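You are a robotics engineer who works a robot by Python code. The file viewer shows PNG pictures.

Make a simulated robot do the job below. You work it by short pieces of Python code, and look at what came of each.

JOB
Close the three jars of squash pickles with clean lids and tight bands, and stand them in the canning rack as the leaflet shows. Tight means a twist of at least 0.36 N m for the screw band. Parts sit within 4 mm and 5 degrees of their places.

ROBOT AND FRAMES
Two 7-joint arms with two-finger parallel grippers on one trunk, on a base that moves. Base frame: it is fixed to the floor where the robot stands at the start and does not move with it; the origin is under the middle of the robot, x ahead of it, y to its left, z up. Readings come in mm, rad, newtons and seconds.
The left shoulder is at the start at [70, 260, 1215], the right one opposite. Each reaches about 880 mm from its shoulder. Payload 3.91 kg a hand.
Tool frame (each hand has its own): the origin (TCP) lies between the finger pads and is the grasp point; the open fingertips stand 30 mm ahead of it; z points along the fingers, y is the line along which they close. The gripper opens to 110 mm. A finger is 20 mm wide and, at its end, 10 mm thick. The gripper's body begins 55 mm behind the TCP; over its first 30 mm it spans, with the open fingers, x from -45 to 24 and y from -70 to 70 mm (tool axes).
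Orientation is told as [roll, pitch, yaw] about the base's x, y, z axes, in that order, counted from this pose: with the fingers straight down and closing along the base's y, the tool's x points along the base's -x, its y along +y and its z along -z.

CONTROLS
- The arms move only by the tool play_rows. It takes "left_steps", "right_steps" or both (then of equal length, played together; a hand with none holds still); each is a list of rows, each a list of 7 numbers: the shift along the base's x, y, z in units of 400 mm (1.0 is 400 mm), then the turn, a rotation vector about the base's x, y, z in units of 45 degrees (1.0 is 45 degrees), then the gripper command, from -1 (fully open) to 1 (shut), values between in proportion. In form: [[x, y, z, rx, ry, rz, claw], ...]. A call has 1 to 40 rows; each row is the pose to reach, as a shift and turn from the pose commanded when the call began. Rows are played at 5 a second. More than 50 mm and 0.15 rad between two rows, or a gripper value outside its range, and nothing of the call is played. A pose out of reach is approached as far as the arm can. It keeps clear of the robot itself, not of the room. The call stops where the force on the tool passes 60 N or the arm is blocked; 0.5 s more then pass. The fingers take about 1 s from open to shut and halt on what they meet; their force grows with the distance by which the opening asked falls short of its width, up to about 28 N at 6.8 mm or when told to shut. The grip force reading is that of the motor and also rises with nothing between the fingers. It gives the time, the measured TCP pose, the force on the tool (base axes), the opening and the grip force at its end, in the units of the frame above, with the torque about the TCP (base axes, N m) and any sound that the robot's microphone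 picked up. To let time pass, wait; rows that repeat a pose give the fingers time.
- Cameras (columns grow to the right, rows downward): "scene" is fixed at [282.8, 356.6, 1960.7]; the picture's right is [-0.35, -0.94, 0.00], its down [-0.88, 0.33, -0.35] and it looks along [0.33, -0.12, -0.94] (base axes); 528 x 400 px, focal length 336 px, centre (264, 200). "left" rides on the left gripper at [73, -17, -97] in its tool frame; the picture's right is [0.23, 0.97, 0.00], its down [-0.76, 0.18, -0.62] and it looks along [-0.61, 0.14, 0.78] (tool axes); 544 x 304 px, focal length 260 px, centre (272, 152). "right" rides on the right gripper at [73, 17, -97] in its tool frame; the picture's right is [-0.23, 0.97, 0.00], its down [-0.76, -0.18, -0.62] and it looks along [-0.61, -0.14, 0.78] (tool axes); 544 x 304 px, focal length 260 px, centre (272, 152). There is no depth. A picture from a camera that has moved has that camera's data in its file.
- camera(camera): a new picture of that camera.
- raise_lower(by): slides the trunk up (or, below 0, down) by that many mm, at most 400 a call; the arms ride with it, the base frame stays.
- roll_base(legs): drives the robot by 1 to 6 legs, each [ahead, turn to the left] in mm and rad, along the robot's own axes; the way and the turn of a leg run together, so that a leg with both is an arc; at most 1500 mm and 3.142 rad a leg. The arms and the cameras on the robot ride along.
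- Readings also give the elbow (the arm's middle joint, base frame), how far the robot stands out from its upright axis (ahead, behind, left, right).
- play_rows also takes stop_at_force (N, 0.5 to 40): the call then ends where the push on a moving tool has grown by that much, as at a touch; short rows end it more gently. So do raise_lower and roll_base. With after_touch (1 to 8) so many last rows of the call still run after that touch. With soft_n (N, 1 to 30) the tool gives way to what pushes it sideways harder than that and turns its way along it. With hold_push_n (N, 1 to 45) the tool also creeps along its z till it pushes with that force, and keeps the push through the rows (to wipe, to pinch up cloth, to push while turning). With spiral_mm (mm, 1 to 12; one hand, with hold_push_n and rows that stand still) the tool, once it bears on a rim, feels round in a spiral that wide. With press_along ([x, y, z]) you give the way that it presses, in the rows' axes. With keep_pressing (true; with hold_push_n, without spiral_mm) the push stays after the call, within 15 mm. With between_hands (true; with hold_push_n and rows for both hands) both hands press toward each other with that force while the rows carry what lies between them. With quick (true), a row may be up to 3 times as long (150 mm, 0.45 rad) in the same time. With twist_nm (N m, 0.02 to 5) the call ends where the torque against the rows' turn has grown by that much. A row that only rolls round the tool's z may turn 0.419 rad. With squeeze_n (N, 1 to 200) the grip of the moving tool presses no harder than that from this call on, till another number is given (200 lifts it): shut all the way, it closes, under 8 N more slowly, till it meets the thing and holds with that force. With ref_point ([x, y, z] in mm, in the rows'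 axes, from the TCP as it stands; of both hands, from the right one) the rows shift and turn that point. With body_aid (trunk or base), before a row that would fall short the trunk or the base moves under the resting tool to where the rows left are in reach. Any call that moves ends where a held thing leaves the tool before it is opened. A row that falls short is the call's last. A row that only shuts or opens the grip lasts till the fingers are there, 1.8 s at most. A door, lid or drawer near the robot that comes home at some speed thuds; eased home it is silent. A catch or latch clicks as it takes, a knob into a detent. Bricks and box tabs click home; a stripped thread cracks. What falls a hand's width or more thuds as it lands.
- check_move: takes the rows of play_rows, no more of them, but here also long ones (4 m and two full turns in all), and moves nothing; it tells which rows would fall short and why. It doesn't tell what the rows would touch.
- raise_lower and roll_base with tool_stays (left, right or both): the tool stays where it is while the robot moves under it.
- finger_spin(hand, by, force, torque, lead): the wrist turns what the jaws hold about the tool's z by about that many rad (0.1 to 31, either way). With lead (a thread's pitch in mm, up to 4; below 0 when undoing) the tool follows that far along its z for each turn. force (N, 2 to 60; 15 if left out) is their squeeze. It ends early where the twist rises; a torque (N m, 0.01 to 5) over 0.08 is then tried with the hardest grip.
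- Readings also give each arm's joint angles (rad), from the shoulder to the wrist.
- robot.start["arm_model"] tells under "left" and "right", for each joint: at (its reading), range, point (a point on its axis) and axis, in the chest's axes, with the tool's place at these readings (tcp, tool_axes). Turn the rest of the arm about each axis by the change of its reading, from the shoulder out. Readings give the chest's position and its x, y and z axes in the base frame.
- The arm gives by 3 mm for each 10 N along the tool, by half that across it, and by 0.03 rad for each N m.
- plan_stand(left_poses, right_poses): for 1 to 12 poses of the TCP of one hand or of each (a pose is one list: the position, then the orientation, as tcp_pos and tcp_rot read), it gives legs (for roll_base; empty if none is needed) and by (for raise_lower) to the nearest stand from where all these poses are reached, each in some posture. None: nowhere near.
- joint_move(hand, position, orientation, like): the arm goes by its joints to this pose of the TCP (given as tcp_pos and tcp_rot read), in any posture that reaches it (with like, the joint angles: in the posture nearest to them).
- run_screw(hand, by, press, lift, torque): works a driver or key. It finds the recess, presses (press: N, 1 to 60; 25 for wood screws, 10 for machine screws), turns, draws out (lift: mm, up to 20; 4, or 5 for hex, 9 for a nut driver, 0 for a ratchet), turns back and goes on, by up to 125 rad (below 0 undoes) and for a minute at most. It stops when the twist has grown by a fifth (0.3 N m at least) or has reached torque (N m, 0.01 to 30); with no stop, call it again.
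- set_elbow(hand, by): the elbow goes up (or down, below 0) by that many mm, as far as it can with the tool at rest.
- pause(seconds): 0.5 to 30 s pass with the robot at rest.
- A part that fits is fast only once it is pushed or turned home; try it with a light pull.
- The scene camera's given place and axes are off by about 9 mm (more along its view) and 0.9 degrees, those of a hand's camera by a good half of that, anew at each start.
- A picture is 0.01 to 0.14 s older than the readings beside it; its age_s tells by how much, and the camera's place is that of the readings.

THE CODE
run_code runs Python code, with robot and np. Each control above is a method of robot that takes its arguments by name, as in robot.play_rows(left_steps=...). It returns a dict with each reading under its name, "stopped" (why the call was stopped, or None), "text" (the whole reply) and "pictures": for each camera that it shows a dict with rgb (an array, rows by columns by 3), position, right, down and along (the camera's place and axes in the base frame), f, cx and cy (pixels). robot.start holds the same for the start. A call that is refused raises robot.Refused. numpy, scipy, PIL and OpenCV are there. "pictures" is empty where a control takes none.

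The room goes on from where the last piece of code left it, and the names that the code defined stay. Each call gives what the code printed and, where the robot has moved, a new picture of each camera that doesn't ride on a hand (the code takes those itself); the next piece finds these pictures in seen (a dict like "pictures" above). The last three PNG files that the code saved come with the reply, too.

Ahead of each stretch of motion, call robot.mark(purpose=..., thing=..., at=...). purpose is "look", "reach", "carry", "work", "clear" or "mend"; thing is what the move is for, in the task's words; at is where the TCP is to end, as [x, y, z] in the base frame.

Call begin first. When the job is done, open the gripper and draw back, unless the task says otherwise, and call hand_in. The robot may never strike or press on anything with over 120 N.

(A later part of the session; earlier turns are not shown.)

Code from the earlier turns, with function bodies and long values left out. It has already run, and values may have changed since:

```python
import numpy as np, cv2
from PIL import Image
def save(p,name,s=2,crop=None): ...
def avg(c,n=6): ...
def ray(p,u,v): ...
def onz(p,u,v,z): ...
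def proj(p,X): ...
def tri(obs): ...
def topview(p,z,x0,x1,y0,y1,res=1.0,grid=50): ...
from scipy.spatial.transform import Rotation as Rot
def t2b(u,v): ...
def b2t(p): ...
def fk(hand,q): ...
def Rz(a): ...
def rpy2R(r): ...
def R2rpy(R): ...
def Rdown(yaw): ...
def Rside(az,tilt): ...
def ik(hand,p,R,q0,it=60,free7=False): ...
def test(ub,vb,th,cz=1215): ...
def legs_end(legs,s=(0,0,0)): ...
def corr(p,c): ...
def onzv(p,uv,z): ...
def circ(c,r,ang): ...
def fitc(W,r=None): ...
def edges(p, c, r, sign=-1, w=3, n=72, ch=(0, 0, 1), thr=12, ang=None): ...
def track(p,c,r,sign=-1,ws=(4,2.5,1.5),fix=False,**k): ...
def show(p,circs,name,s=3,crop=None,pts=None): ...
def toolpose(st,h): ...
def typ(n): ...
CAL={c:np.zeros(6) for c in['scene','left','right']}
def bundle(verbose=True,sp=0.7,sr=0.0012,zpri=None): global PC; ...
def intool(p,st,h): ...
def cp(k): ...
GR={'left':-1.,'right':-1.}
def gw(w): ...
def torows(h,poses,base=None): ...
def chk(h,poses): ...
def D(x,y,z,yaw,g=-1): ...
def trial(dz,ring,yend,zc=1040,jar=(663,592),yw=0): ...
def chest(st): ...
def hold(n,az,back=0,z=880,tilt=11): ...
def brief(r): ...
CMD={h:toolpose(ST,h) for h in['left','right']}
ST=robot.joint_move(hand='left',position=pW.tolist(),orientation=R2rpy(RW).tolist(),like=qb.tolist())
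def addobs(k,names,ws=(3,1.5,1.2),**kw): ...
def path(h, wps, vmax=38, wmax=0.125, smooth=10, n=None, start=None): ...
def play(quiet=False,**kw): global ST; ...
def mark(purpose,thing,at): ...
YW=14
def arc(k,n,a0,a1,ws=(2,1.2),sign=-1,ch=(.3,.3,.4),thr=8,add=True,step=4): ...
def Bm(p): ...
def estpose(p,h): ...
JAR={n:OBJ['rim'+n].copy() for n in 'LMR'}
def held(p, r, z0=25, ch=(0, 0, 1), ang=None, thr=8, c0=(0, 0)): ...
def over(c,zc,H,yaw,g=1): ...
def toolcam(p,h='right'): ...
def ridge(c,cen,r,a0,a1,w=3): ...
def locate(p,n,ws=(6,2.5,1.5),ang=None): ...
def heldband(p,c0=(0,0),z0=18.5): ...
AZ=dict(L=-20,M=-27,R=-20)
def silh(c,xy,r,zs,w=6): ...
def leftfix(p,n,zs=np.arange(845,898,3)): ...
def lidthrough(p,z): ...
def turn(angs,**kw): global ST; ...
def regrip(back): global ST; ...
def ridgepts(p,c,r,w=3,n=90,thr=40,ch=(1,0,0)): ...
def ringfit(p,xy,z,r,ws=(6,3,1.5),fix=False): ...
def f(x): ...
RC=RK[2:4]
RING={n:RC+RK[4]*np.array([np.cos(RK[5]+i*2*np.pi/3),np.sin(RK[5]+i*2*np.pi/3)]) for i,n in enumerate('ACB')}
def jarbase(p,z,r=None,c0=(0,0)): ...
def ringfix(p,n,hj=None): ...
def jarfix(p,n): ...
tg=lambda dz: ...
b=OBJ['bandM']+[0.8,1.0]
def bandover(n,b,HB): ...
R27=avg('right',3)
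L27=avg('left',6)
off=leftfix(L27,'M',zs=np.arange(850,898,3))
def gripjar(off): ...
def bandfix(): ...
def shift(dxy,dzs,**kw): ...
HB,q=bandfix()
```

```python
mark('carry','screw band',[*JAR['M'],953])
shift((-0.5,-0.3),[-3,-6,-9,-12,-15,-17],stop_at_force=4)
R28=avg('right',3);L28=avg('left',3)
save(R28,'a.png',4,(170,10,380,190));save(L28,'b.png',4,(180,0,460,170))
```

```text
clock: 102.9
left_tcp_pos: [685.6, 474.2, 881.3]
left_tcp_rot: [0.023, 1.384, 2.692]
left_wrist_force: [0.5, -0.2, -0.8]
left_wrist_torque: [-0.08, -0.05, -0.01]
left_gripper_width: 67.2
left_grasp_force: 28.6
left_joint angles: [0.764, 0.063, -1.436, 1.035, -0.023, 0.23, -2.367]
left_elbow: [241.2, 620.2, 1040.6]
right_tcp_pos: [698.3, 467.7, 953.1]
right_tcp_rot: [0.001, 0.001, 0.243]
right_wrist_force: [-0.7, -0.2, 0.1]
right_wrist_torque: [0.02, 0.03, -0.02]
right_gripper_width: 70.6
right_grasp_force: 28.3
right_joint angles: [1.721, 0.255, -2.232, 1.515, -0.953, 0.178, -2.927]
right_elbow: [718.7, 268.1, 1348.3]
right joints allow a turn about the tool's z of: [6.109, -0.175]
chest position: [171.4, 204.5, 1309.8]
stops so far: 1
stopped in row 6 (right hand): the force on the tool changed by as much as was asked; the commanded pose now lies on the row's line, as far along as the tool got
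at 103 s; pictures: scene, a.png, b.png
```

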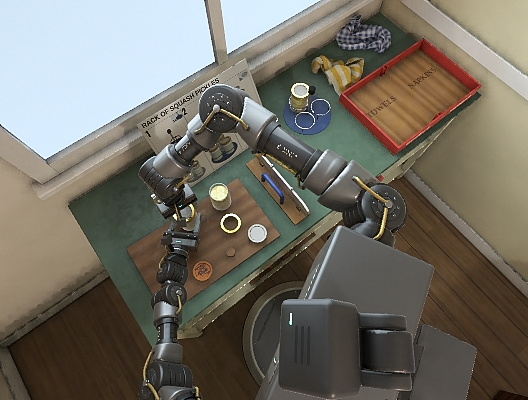

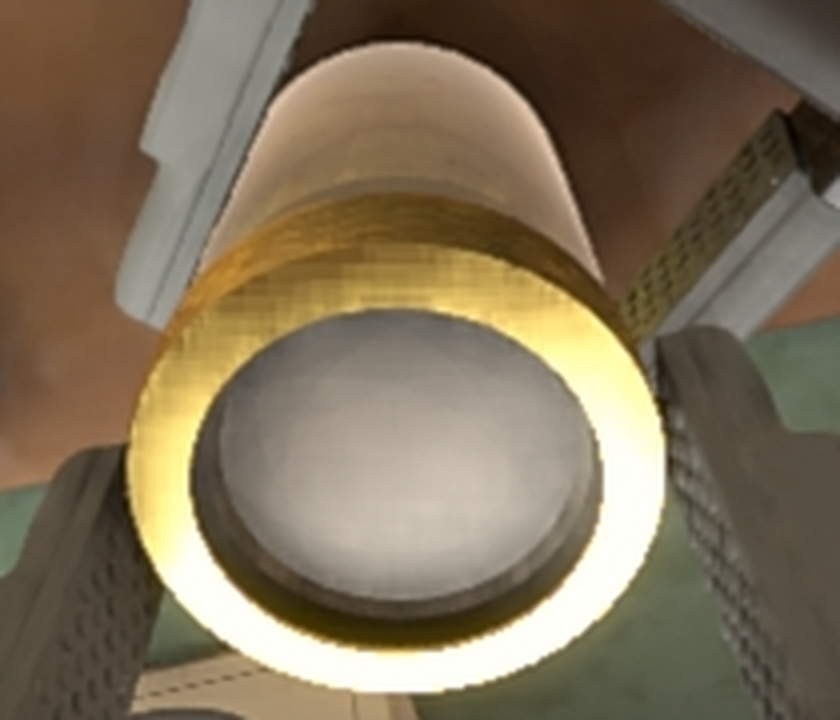

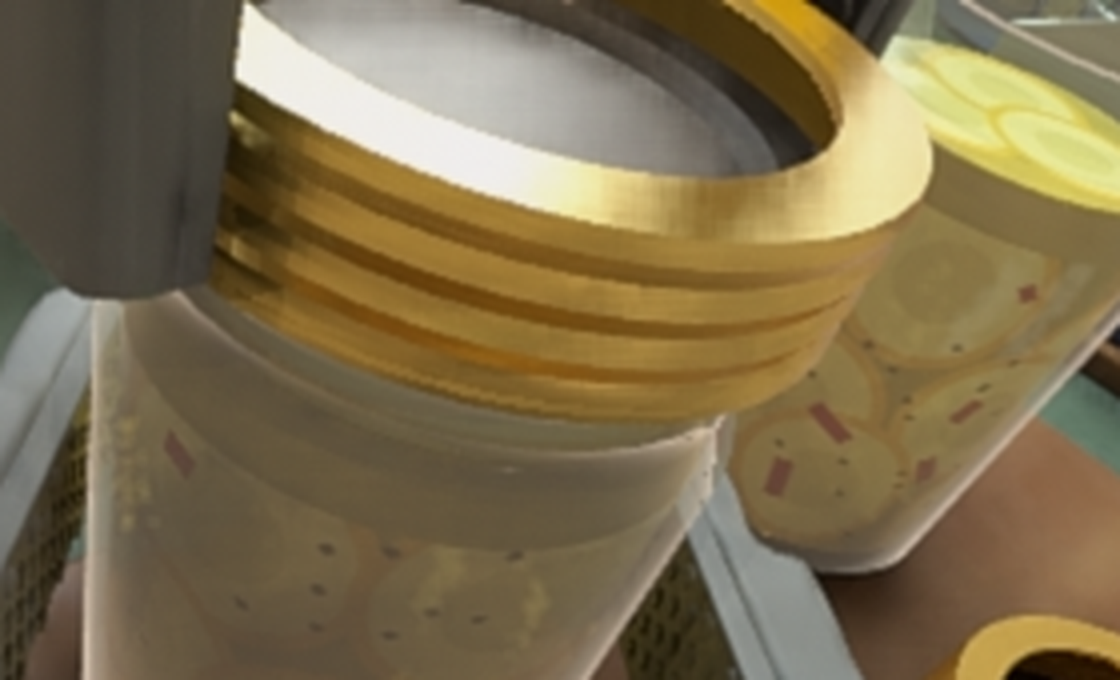

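```python
def brief(r,keys=('left_wrist_force','left_wrist_torque','left_gripper_width','right_tcp','right_wrist','right_gripper','right_joint','right joints','stopped','sound','heard')):
    print('\n'.join(l for l in r['text'].split('\n') if l.startswith(keys) or ':' not in l or not l.startswith(('left','right','chest','clock','stands','trunk','robot x','stops so'))));print('--')
def screw():
    mark('work','screw band',CMD['right'][0]-[0,0,6])
    turn(np.cumsum([0.12,0.24]+[0.3]*17+[0.24,0.12]),hold_push_n=5,twist_nm=0.2)
    if ST['stopped']: return
    regrip(2.6)
    turn(np.cumsum([0.12,0.22,0.25,0.25,0.22,0.18,0.14]+[0.11]*12),hold_push_n=4,twist_nm=0.27)
screw()
R29=avg('right',4);L29=avg('left',3)
save(R29,'a.png',2);save(L29,'b.png',4,(180,0,460,170))
```

```text
left_wrist_force: [0.3, 0.5, -1.0]
left_wrist_torque: [-0.04, 0.0, -0.04]
left_gripper_width: 67.2
right_tcp_pos: [696.8, 468.4, 948.7]
right_tcp_rot: [0.0, -0.001, 0.707]
right_wrist_force: [0.3, -0.6, 4.9]
right_wrist_torque: [-0.03, 0.0, 0.08]
right_gripper_width: 70.6
right_joint angles: [1.379, 0.351, -1.557, 1.381, -1.484, -0.166, 2.644]
right joints allow a turn about the tool's z of: [0.349, -5.934]
--
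left_wrist_force: [0.7, -0.2, 1.3]
left_wrist_torque: [0.13, 0.17, 0.12]
left_gripper_width: 67.2
right_tcp_pos: [697.7, 467.7, 948.5]
right_tcp_rot: [0.005, -0.001, -2.971]
right_wrist_force: [-0.5, -0.3, 0.6]
right_wrist_torque: [-0.11, -0.17, -0.02]
right_gripper_width: 70.6
right_joint angles: [1.674, 0.269, -2.159, 1.489, -1.025, 0.143, 0.248]
right joints allow a turn about the tool's z of: [2.967, -3.316]
--
left_wrist_force: [-0.5, -1.0, 1.2]
left_wrist_torque: [0.05, 0.12, 0.25]
left_gripper_width: 67.2
right_tcp_pos: [697.8, 468.1, 947.3]
right_tcp_rot: [0.004, -0.001, 1.201]
right_wrist_force: [-0.7, 2.2, 0.1]
right_wrist_torque: [0.0, -0.14, -0.19]
right_gripper_width: 70.1
right_joint angles: [1.466, 0.344, -1.742, 1.41, -1.351, -0.063, 2.197]
right joints allow a turn about the tool's z of: [0.873, -5.411]
stopped in row 16 (right hand): the torque grew by the amount asked; the commanded pose is now the measured one
--
at 115 s; pictures: scene, a.png, b.png
```

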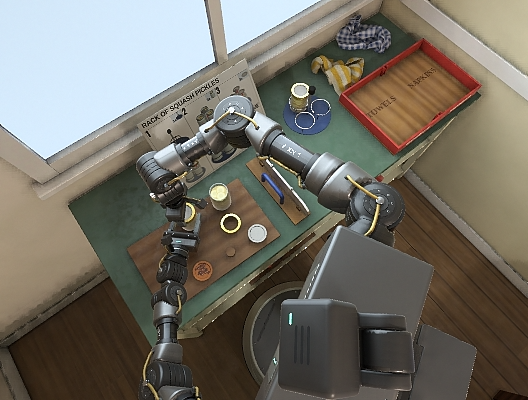

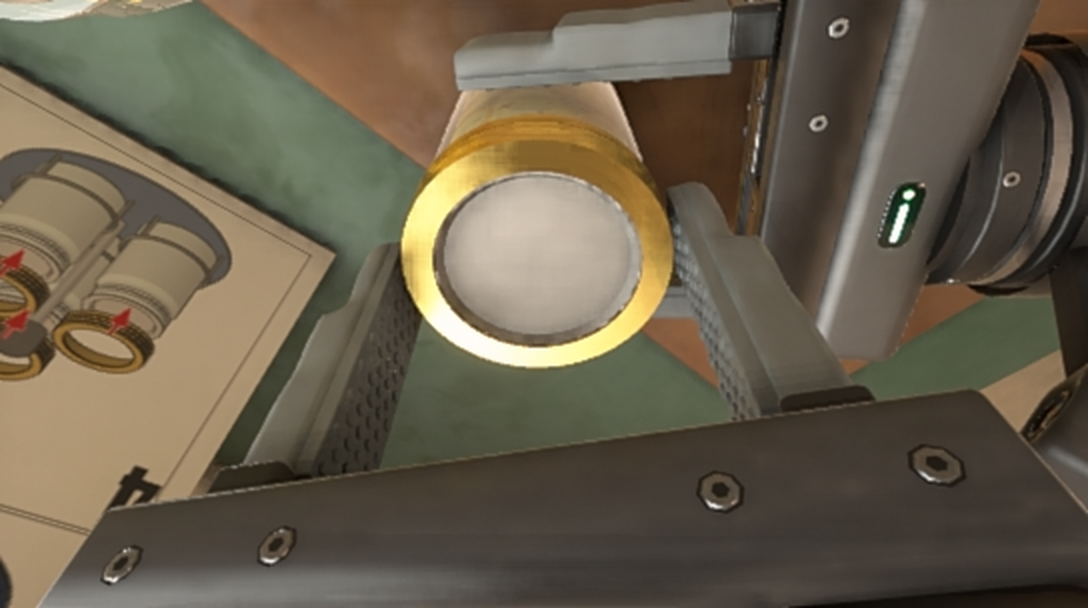

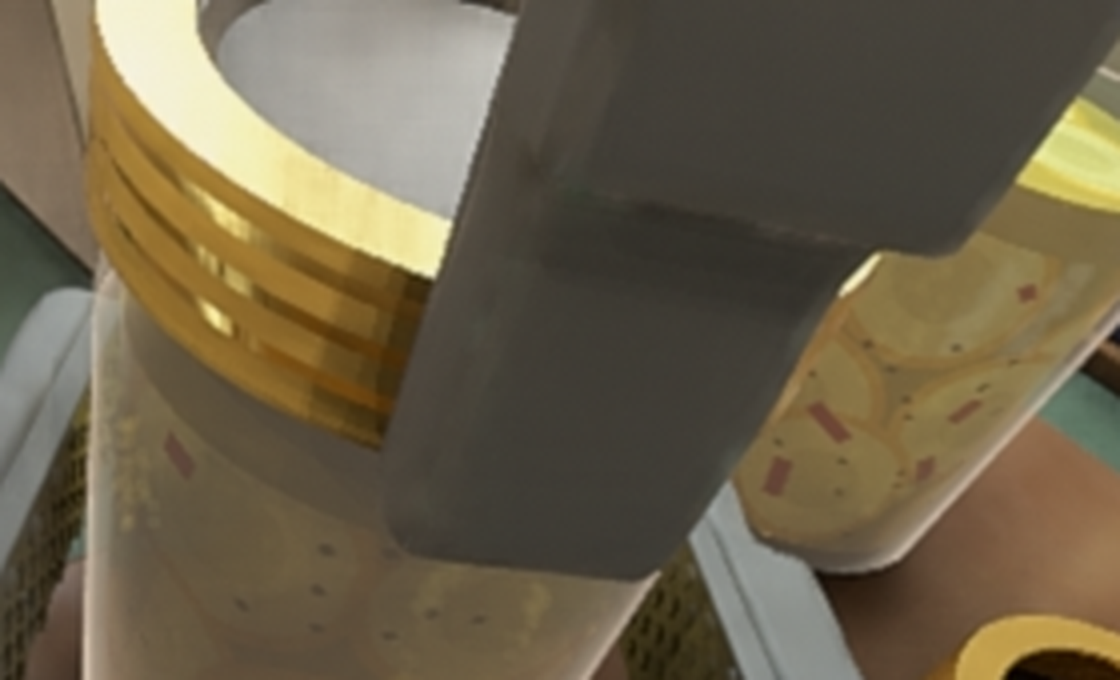

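```python
mark('work','screw band',CMD['right'][0])
turn(np.arange(1,13)*0.025,twist_nm=0.3)
print(ST['text'])
R29=avg('right',4);L29=avg('left',3)
save(R29,'a.png',2);save(L29,'b.png',4,(180,0,460,170))
```

```text
left_wrist_force: [-0.5, -0.6, 0.6]
left_wrist_torque: [-0.05, -0.02, 0.16]
left_gripper_width: 67.2
right_tcp_pos: [697.9, 468.2, 947.3]
right_tcp_rot: [0.004, 0.0, 1.153]
right_wrist_force: [0.2, 0.8, 0.1]
right_wrist_torque: [0.06, -0.03, -0.18]
right_gripper_width: 70.1
right_joint angles: [1.501, 0.339, -1.808, 1.422, -1.302, -0.026, 2.269]
right joints allow a turn about the tool's z of: [0.698, -5.585]
stopped in row 3 (right hand): the torque grew by the amount asked; the commanded pose is now the measured one
--
clock: 116.1
left_tcp_pos: [685.9, 474.1, 881.4]
left_tcp_rot: [0.023, 1.382, 2.676]
left_wrist_force: [-0.5, -0.6, 0.6]
left_wrist_torque: [-0.05, -0.02, 0.16]
left_gripper_width: 67.2
left_grasp_force: 27.9
left_joint angles: [0.77, 0.063, -1.435, 1.031, -0.037, 0.241, -2.368]
left_elbow: [243.2, 620.4, 1040.5]
right_tcp_pos: [697.9, 468.2, 947.3]
right_tcp_rot: [0.004, 0.0, 1.153]
right_wrist_force: [0.2, 0.8, 0.1]
right_wrist_torque: [0.06, -0.03, -0.18]
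right_gripper_width: 70.1
right_grasp_force: 27.5
right_joint angles: [1.501, 0.339, -1.808, 1.422, -1.302, -0.026, 2.269]
right_elbow: [736.6, 245.1, 1275.3]
right joints allow a turn about the tool's z of: [0.698, -5.585]
trunk travel left (down, up): [-820.0, 120.0]
robot x, y, heading: [172.4, 204.7, 0.753]
stands out: [620.0, 284.0, 327.0, 433.0]
chest position: [172.0, 204.5, 1310.9]
chest axes: [[0.7251, 0.6886, 0.0], [-0.6886, 0.7251, 0.0002], [0.0002, -0.0001, 1.0]]
stops so far: 1
stopped in row 3 (right hand): the torque grew by the amount asked; the commanded pose is now the measured one
at 116 s; pictures: scene, a.png, b.png
```

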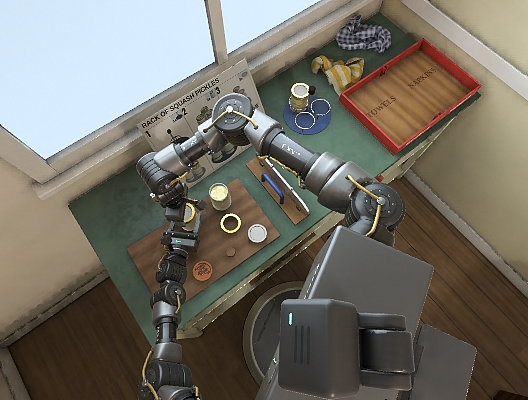

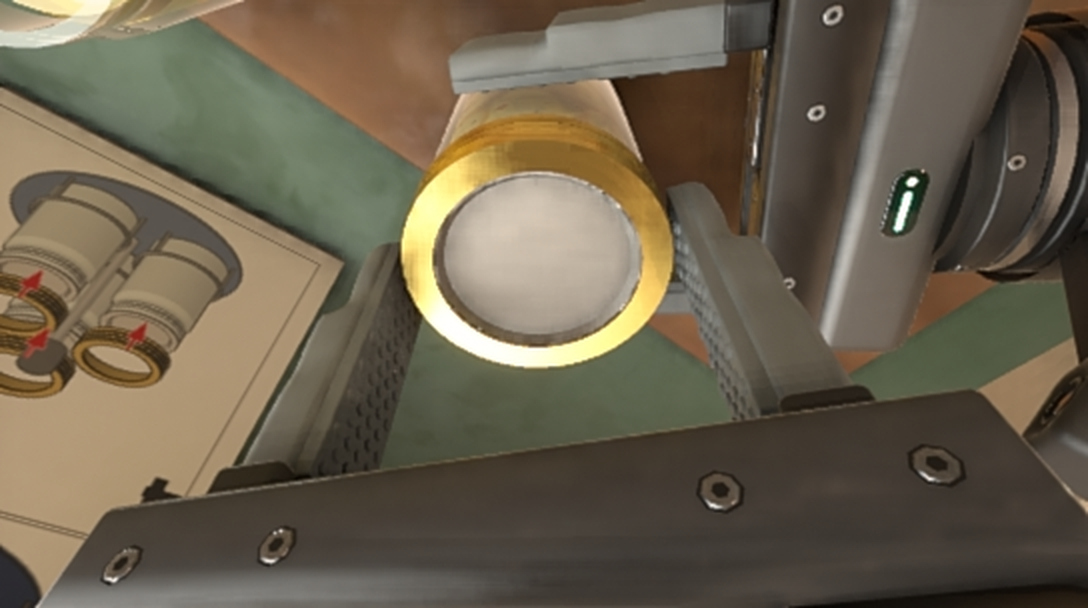

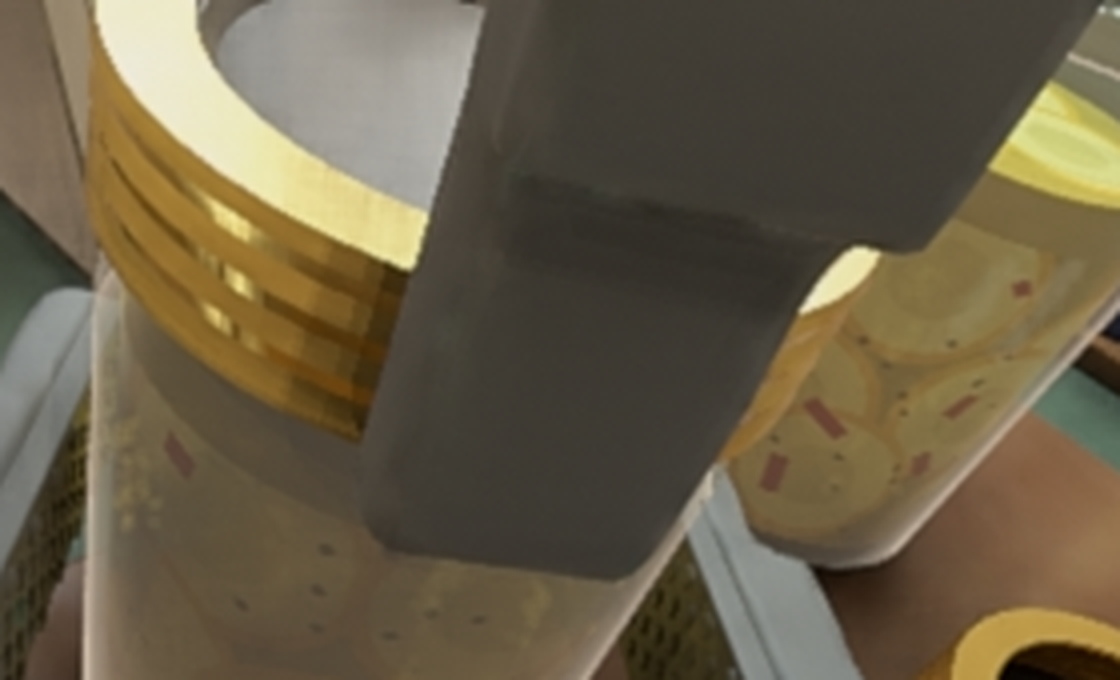

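```python
mark('work','screw band',CMD['right'][0])
turn([0.015,0.03,0.03,0.03])
```

```text
left_wrist_force: [-0.3, 0.2, 0.1]
left_wrist_torque: [-0.08, -0.2, -0.27]
left_gripper_width: 67.2
right_tcp_pos: [697.5, 468.3, 947.3]
right_tcp_rot: [0.001, 0.002, 1.133]
right_wrist_force: [2.9, -0.7, 1.1]
right_wrist_torque: [0.07, 0.06, 0.27]
right_gripper_width: 70.1
right_joint angles: [1.527, 0.33, -1.869, 1.433, -1.255, 0.002, 2.306]
right joints allow a turn about the tool's z of: [0.698, -5.585]
--
at 117 s; pictures: scene
```

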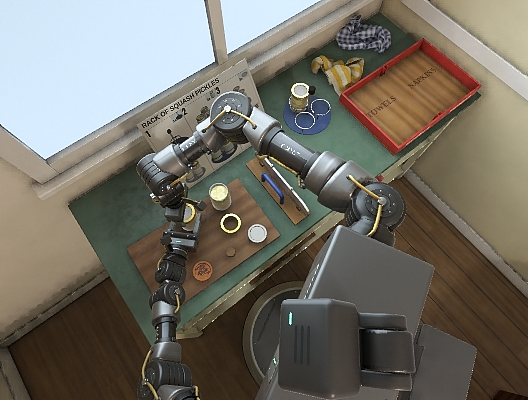

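```python
mark('work','screw band',CMD['right'][0])
turn([0.011,0.022,0.022])
print(ST['left_tcp_rot'])
```

```text
left_wrist_force: [-0.1, 0.6, -0.1]
left_wrist_torque: [-0.05, 0.0, -0.43]
left_gripper_width: 67.2
right_tcp_pos: [697.6, 468.3, 947.2]
right_tcp_rot: [0.002, -0.002, 1.118]
right_wrist_force: [-0.3, -1.6, 1.6]
right_wrist_torque: [-0.01, -0.05, 0.44]
right_gripper_width: 70.1
right_joint angles: [1.557, 0.323, -1.923, 1.445, -1.215, 0.031, 2.344]
right joints allow a turn about the tool's z of: [0.698, -5.585]
--
[0.027, 1.382, 2.666]
at 118 s; pictures: scene
```

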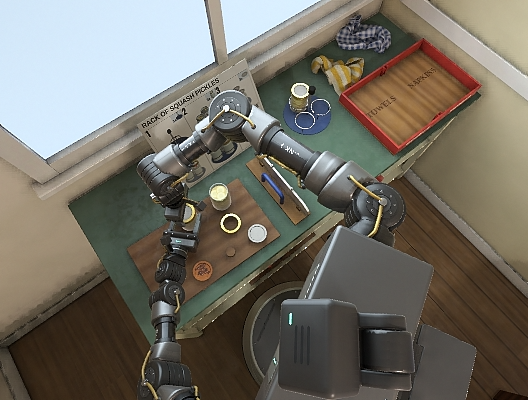

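```python
turn([0.008,0.016,0.016])
R30=avg('right',4)
def bandouter(p,z=18.8):
    c=toolcam(p);E,q=track(c,[0,0,z],34.55,ws=(8,3,1.5),ch=(0,.6,.4),ang=np.radians(np.r_[np.arange(-80,-45,3),np.arange(50,85,3),np.arange(120,241,3)]));return q,len(E)
print(bandouter(R30))
p0,R0_=CMD['right'];print({n:np.degrees(np.arctan2(*(RING[n]-RC)[::-1])).round(1) for n in RING})
for y in(83,):
    W=[D(p0[0],p0[1],1062,66,1),D(765,300,1066,70,1),D(820,130,1045,76,1),D(865,-40,1005,80,1),D(890,-140,992,y,1),D(958,-155,988,y,1),D(960,-150,940,y,1),D(960,-150,1010,y,1)]
    chk('right',W)
```

```text
left_wrist_force: [0.5, 0.4, -0.4]
left_wrist_torque: [0.02, 0.03, -0.4]
left_gripper_width: 67.2
right_tcp_pos: [697.6, 468.3, 947.2]
right_tcp_rot: [0.001, 0.001, 1.103]
right_wrist_force: [1.1, -1.1, 1.3]
right_wrist_torque: [0.0, -0.08, 0.43]
right_gripper_width: 70.0
right_joint angles: [1.555, 0.323, -1.92, 1.445, -1.216, 0.03, 2.356]
right joints allow a turn about the tool's z of: [0.698, -5.585]
--
(array([-0.58808613, -0.40683853, 34.85198473]), 65)
{'A': np.float64(22.9), 'C': np.float64(142.9), 'B': np.float64(-97.1)}
every row is in reach
at 118 s; pictures: scene
```

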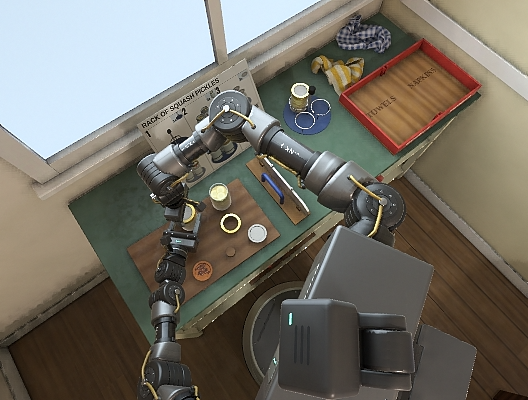

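```python
L30=avg('left',6)
def shiftpx(a,b,box):
    A=cv2.cvtColor(a['rgb'],cv2.COLOR_RGB2GRAY).astype(np.float32)[box[1]:box[3],box[0]:box[2]];B=cv2.cvtColor(b['rgb'],cv2.COLOR_RGB2GRAY).astype(np.float32)[box[1]:box[3],box[0]:box[2]]
    M=np.eye(2,3,dtype=np.float32);cv2.findTransformECC(A,B,M,cv2.MOTION_TRANSLATION);return M[:,2].round(2)
for nm,a in[('before screwing',L28),('after 2nd stop',L29)]: print(nm,'jar pattern',shiftpx(a,L30,(215,102,240,125)),shiftpx(a,L30,(235,130,275,165)))
im=np.vstack([np.array(Image.fromarray(p['rgb']).crop((190,0,420,170)).resize((1150,850),Image.BICUBIC)) for p in(L29,L30)]);Image.fromarray(im).save('a.png')
im=np.vstack([np.array(Image.fromarray(p['rgb']).crop((170,30,380,190)).resize((1050,800),Image.BICUBIC)) for p in(R29,R30)]);Image.fromarray(im).save('b.png')
```

```text
before screwing jar pattern [-0.95 -1.31] [-1.94 10.56]
after 2nd stop jar pattern [-0.23 -0.78] [0.76 1.74]
at 118 s; pictures: a.png, b.png
```

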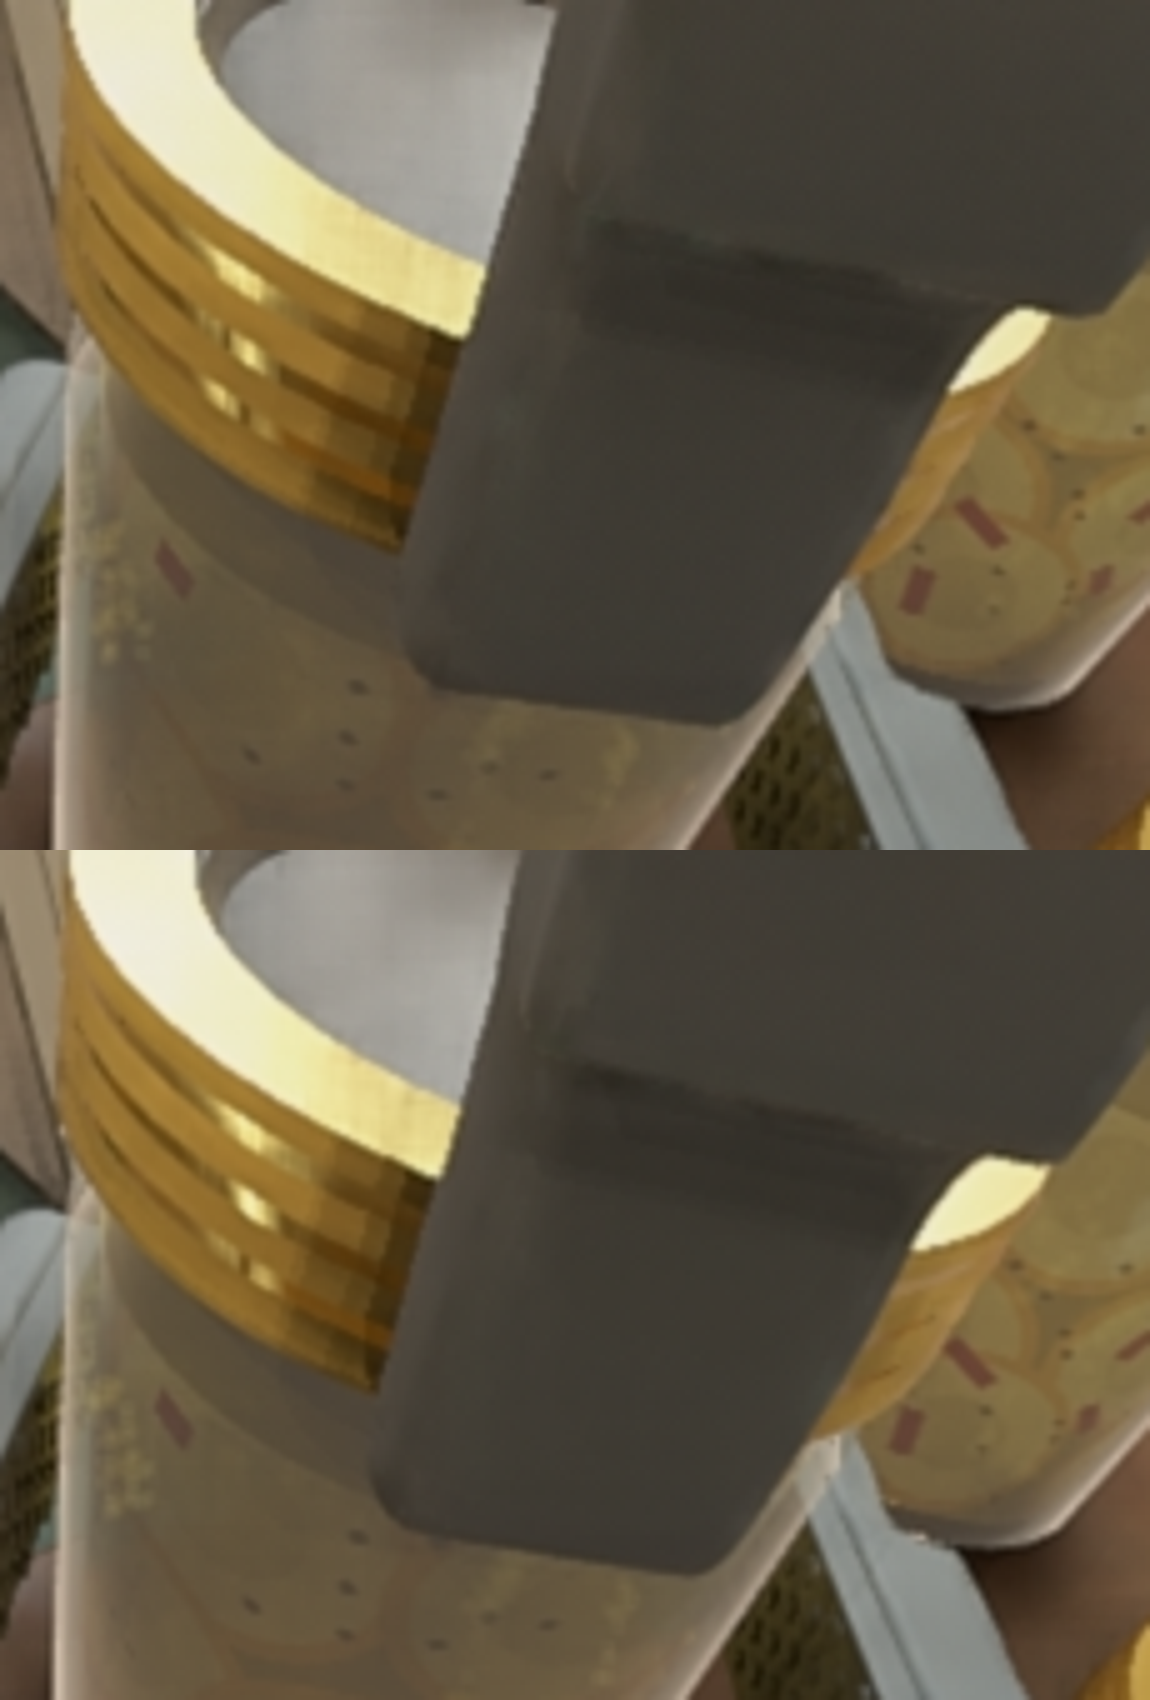

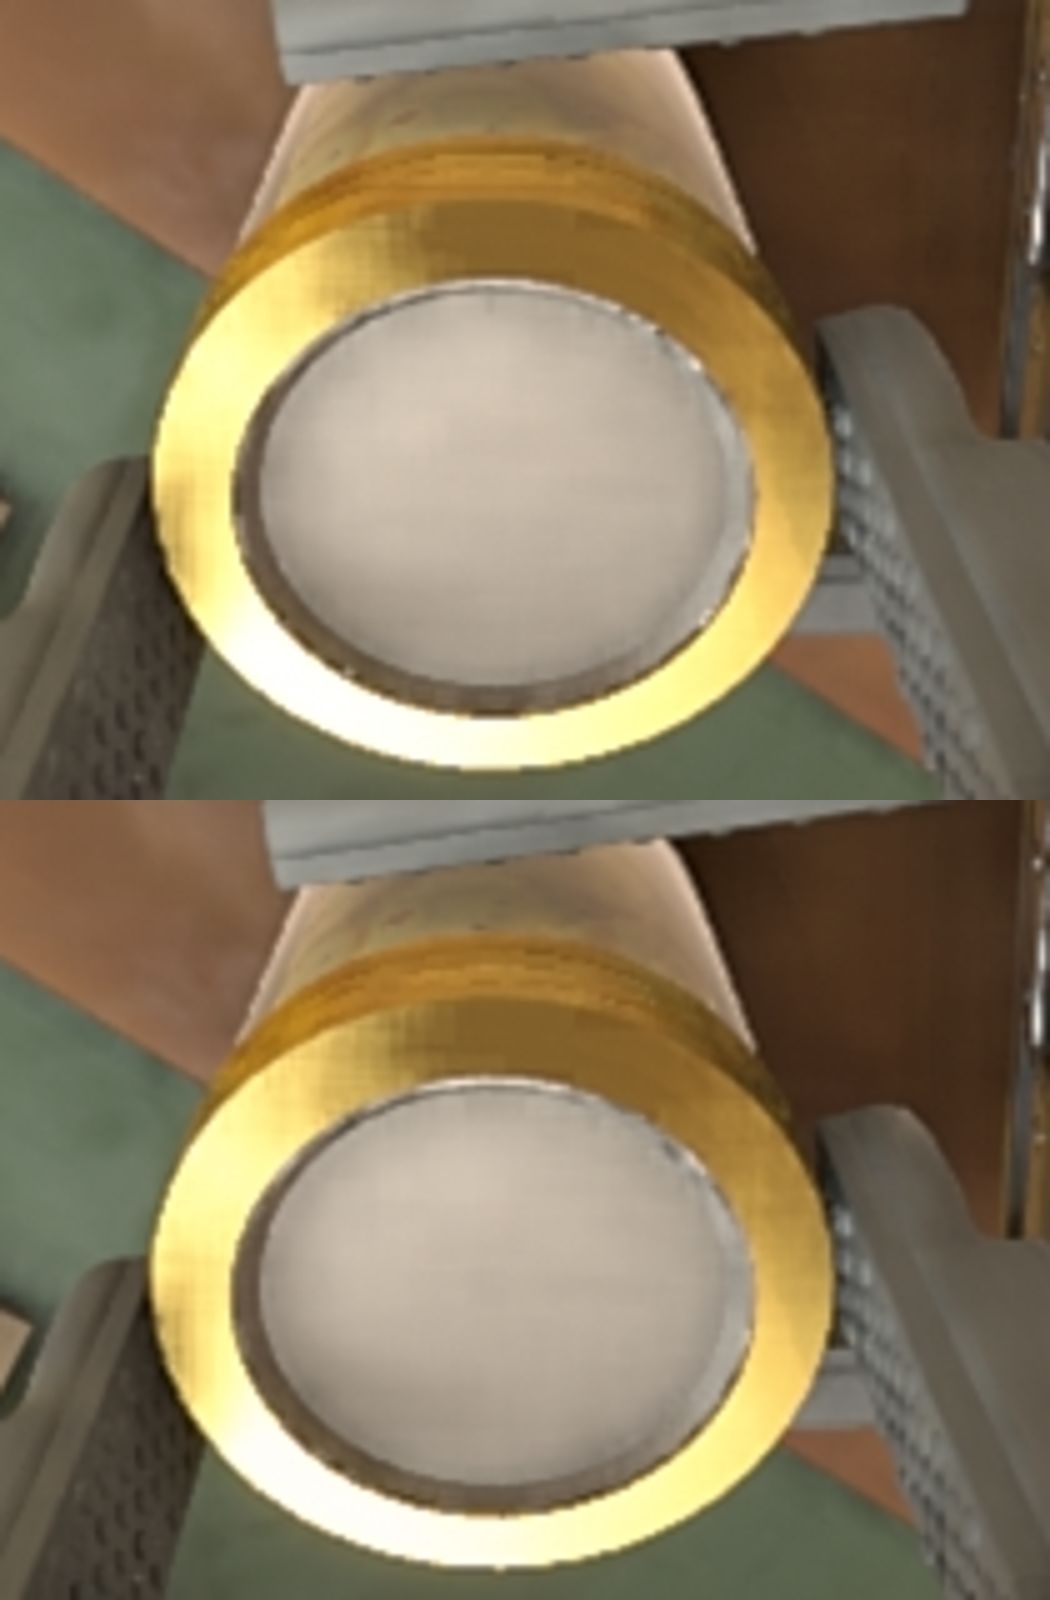

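```python
mark('work','screw band',CMD['right'][0])
turn([0.025,0.05,0.075,0.09,0.09],twist_nm=0.35)
print(ST['left_tcp_rot'])
```

```text
left_wrist_force: [0.4, -0.9, 0.4]
left_wrist_torque: [0.12, 0.2, -0.49]
left_gripper_width: 67.2
right_tcp_pos: [697.9, 468.5, 947.3]
right_tcp_rot: [0.002, 0.001, 1.016]
right_wrist_force: [-0.7, -0.9, 0.0]
right_wrist_torque: [-0.08, -0.16, 0.45]
right_gripper_width: 70.1
right_joint angles: [1.546, 0.325, -1.902, 1.44, -1.23, 0.023, 2.436]
right joints allow a turn about the tool's z of: [0.524, -5.76]
--
[0.024, 1.383, 2.659]
at 120 s; pictures: scene
```

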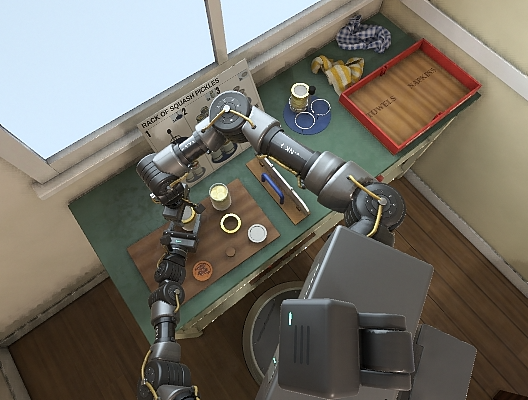

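```python
mark('work','screw band',CMD['right'][0])
turn([0.04,0.09,0.14,0.18,0.2,0.2],twist_nm=0.25)
print(ST['left_tcp_rot'])
```

```text
left_wrist_force: [0.2, 0.3, 0.8]
left_wrist_torque: [0.04, 0.06, 0.32]
left_gripper_width: 67.2
right_tcp_pos: [698.2, 468.5, 947.3]
right_tcp_rot: [0.0, 0.001, 0.938]
right_wrist_force: [1.5, 0.6, 1.7]
right_wrist_torque: [0.0, -0.11, -0.34]
right_gripper_width: 70.1
right_joint angles: [1.536, 0.328, -1.883, 1.436, -1.244, 0.01, 2.506]
right joints allow a turn about the tool's z of: [0.524, -5.76]
stopped in row 3 (right hand): the torque grew by the amount asked; the commanded pose is now the measured one
--
[0.02, 1.382, 2.657]
at 121 s; pictures: scene
```

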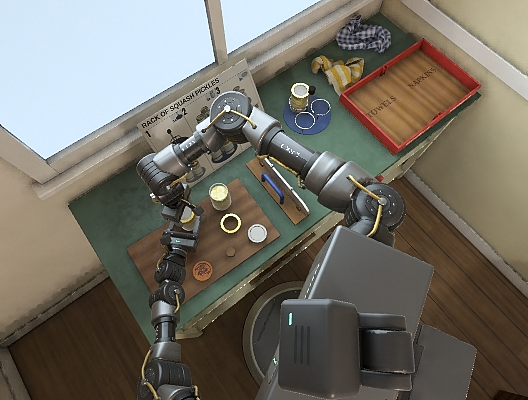

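```python
pl,Rl=CMD['left'];p0,R0_=CMD['right']
mark('clear','jar (left hand lets go)',pl)
play(left=[(pl,Rl,gw(106))],quiet=True)
for n in RING: RING[n]=RING[n]+[1.2,-0.4]
RC=RC+[1.2,-0.4]
HJ=np.array([-0.6,-0.3,0]);yB=83
ub=(RING['B']-RC)/np.linalg.norm(RING['B']-RC)
w=over(RING['B']+3*ub,988,HJ,yB)
mark('carry','closed jar',over(RING['B'],940,HJ,yB)[0])
P_=path('right',[D(p0[0],p0[1],1064,56,1),D(765,300,1068,62,1),D(820,130,1050,70,1),D(868,-60,1003,78,1),D(905,-152,991,82,1),w],vmax=34,smooth=14)
print(len(P_),[round(float(np.linalg.norm(a[0][:2]-RC)),1) for a in P_[-8:]]);chk('right',P_)
play(right=P_)
R31=avg('right',8)
qs,base=ringfix(R31,'B')
```

```text
27 [136.7, 113.3, 93.0, 79.7, 77.2, 66.1, 56.2, 55.0]
every row is in reach
left_wrist_force: [-0.4, -0.1, 0.8]
left_wrist_torque: [0.03, 0.01, 0.01]
left_gripper_width: 106.2
right_tcp_pos: [958.2, -156.8, 988.2]
right_tcp_rot: [0.0, 0.0, 1.464]
right_wrist_force: [-0.3, -0.4, -3.6]
right_wrist_torque: [0.0, 0.02, 0.04]
right_gripper_width: 70.1
right_joint angles: [1.784, 1.381, -2.246, 0.833, -1.239, 0.339, 0.363]
right joints allow a turn about the tool's z of: [2.793, -3.316]
--
{'C': (array([ 0.7, -0.1]), 9), 'B': (array([ 0.4, -0.4]), 35)}
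base in tool [ 1.9 -2.1 34. ] 49 world [ 959.7 -158.   871.9] ring [ 961.3 -150.4] tcp [ 957.8 -156.3  986.9] cmd [ 960.5 -153.9  988. ] [ 0.    -0.004  1.467]
at 128 s; pictures: scene, a.png
```

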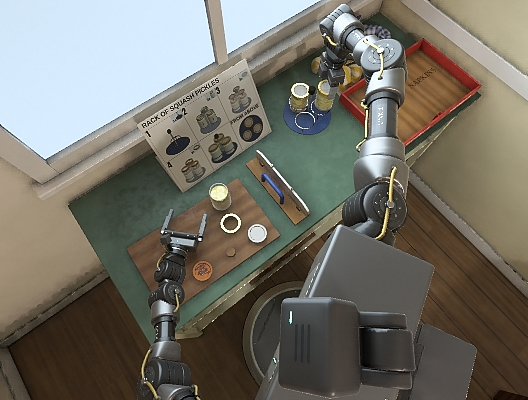

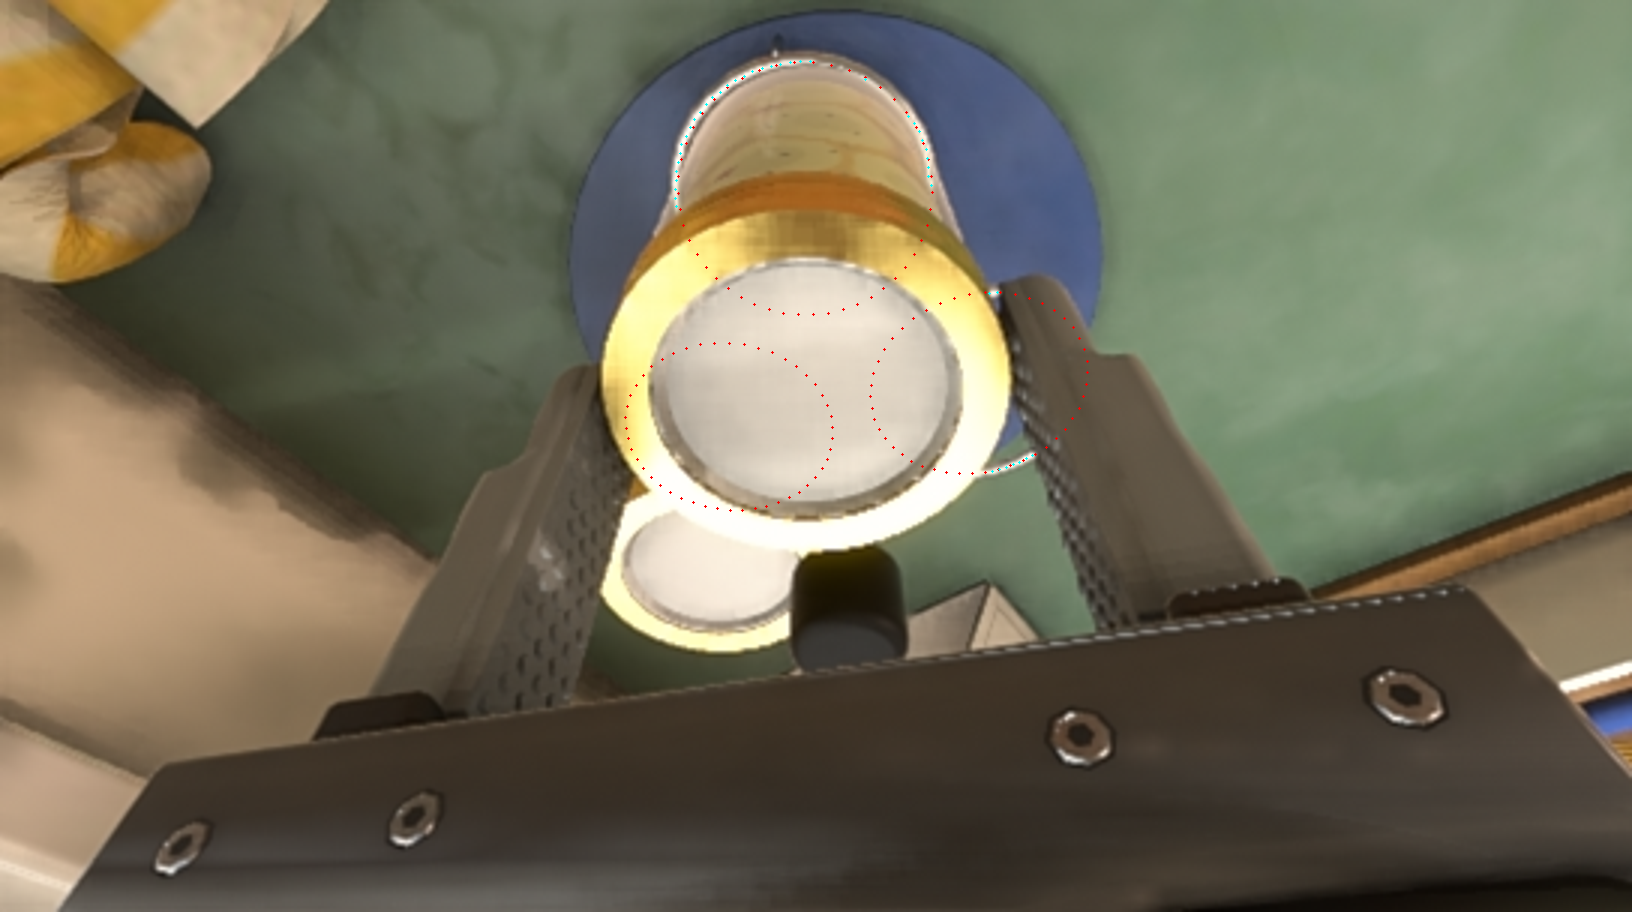

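```python
print(bandouter(R31))
p0,R0_=CMD['right'];d=np.array([2.6,4.2])
play(right=[(p0+[d[0]*s,d[1]*s,dz],R0_,1) for s,dz in[(.5,-3),(.9,-7),(1,-9)]])
R32=avg('right',8)
qs,base=ringfix(R32,'B')
c=corr(R32,CAL['right']);t,R=estpose(c,'right');print('base',(t+R@[-0.6,-0.3,115]).round(1))
E,q=track(c,np.r_[RC,821],95.5,ws=(5,2.5,1.5),ch=(-.5,-.5,1),ang=np.radians(np.arange(-190,10,2)),thr=5);print('plate',q.round(1),len(E),RC.round(1))
save(R32,'b.png',8,(205,0,335,110))
```

```text
(array([-0.92884453, -0.34105137, 34.87372794]), 54)
left_wrist_force: [0.2, 0.4, 0.3]
left_wrist_torque: [0.02, 0.02, 0.03]
left_gripper_width: 106.2
right_tcp_pos: [962.2, -150.9, 977.5]
right_tcp_rot: [0.0, 0.0, 1.464]
right_wrist_force: [1.3, -0.3, -4.6]
right_wrist_torque: [0.01, -0.02, 0.01]
right_gripper_width: 70.1
right_joint angles: [1.735, 1.361, -2.243, 0.829, -1.199, 0.363, 0.391]
right joints allow a turn about the tool's z of: [2.793, -3.491]
--
{'C': (array([1.3, 0.7]), 14), 'B': (array([1.5, 0.2]), 49)}
base in tool [-0.  -0.2 34. ] 64 world [ 962.  -149.2  862.8] ring [ 961.3 -150.4] tcp [ 961.7 -149.6  977.8] cmd [ 963.1 -149.7  979. ] [-0.    -0.004  1.467]
base [ 962.2 -148.6  862.8]
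plate [969.4 -97.9  95.7] 75 [967.6 -99.4]
at 129 s; pictures: scene, a.png, b.png
```

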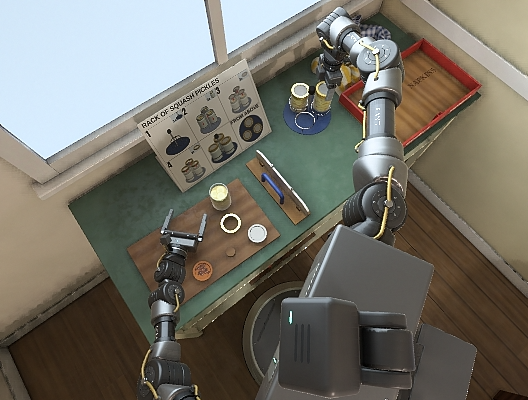

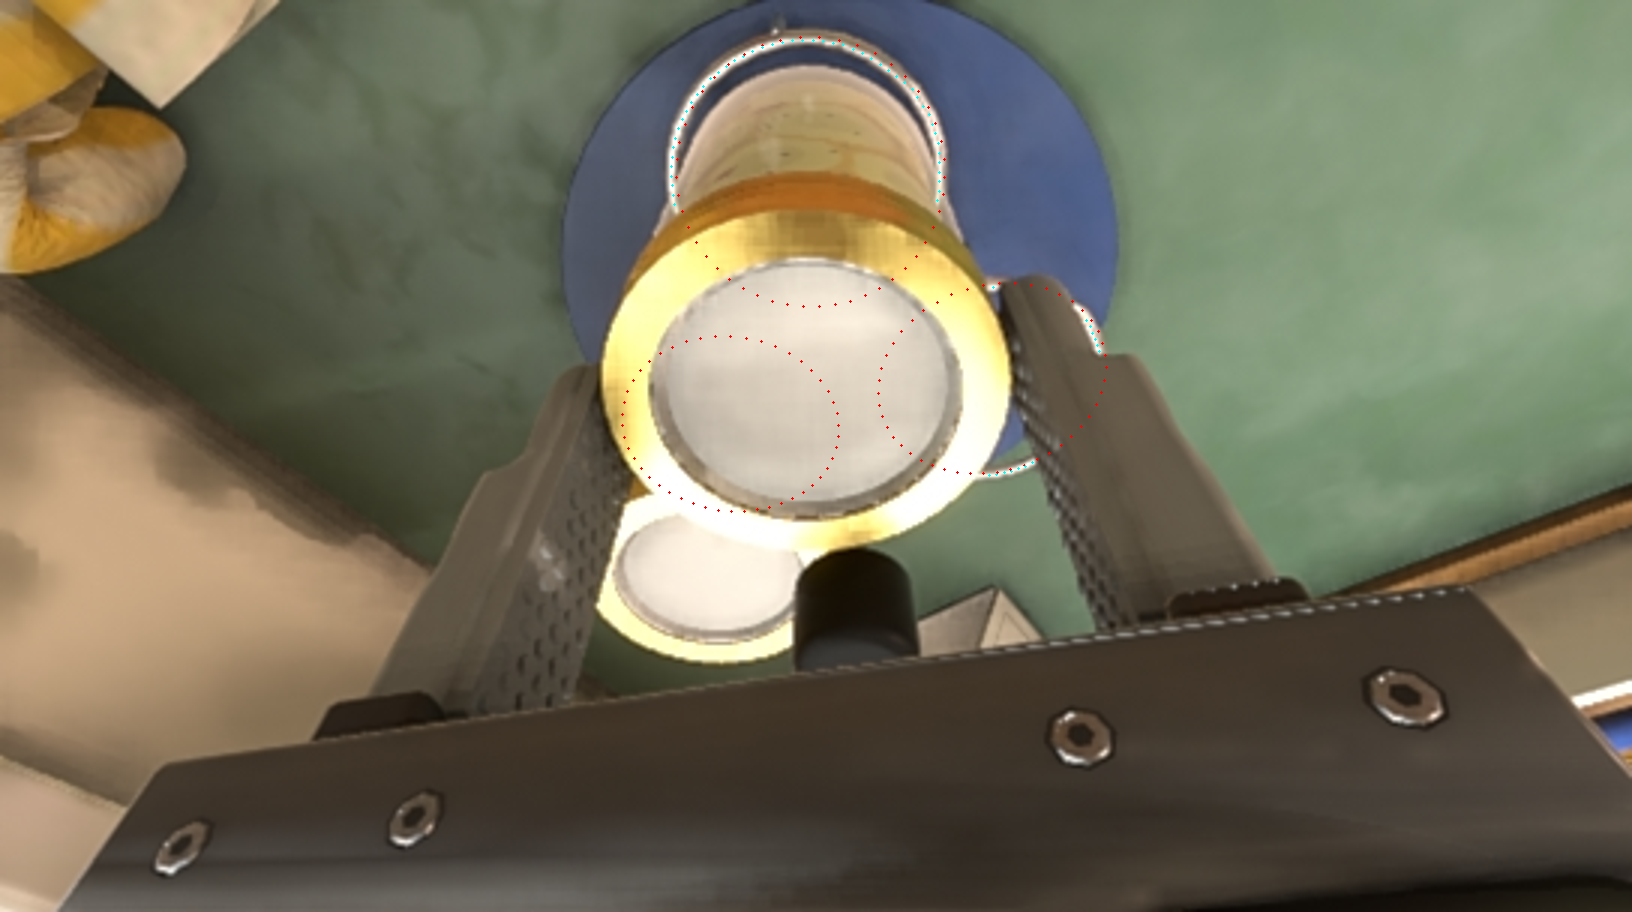

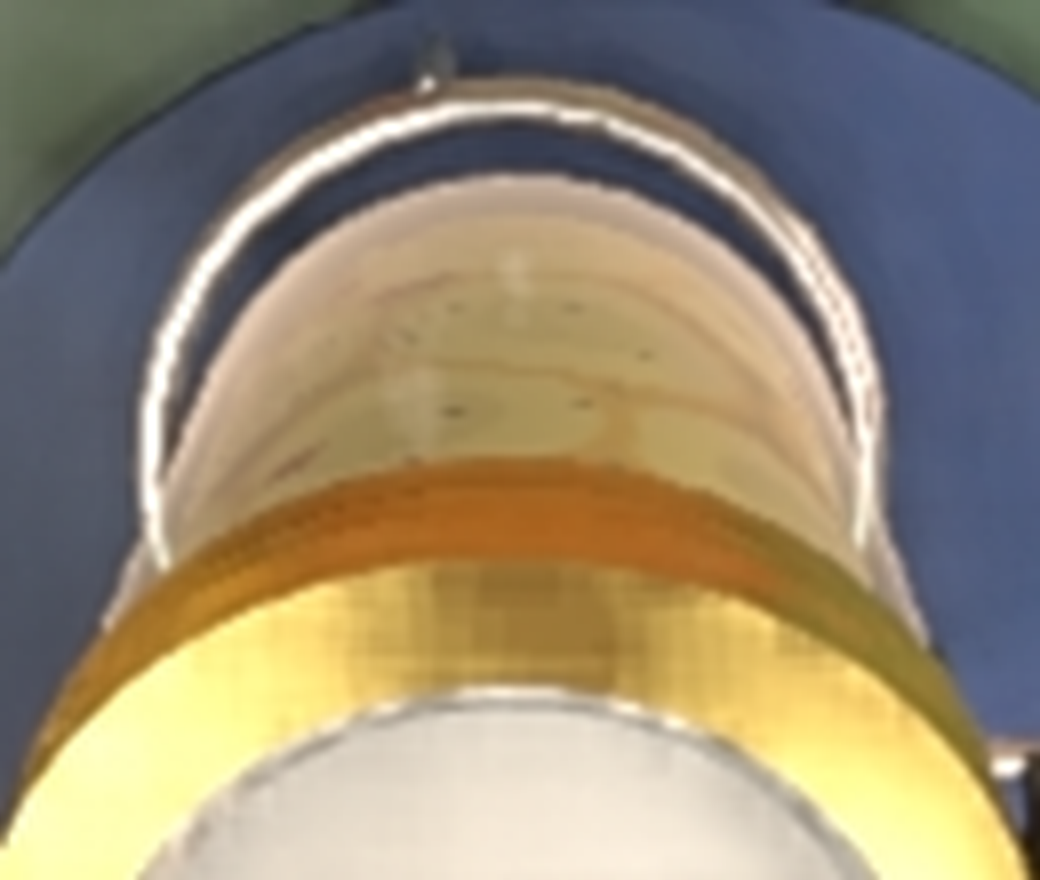

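```python
p0,R0_=CMD['right'];d=np.array([0.4,-0.7])
mark('carry','closed jar',[p0[0],p0[1],940])
play(right=[(p0+[d[0],d[1],dz],R0_,1) for dz in(-4,-9,-14,-19,-24,-29,-33,-36,-38,-40,-42)],stop_at_force=6)
R33=avg('right',4);save(R33,'a.png',2)
```

```text
left_wrist_force: [0.2, -0.9, 0.1]
left_wrist_torque: [0.02, 0.0, -0.01]
left_gripper_width: 106.2
right_tcp_pos: [962.6, -151.2, 940.8]
right_tcp_rot: [-0.001, 0.002, 1.464]
right_wrist_force: [0.5, -0.2, -1.7]
right_wrist_torque: [-0.05, 0.02, 0.01]
right_gripper_width: 70.1
right_joint angles: [1.504, 1.33, -2.115, 0.782, -1.101, 0.407, 0.419]
right joints allow a turn about the tool's z of: [2.793, -3.491]
stopped in row 11 (right hand): the force on the tool changed by as much as was asked; the commanded pose now lies on the row's line, as far along as the tool got
--
at 132 s; pictures: scene, a.png
```

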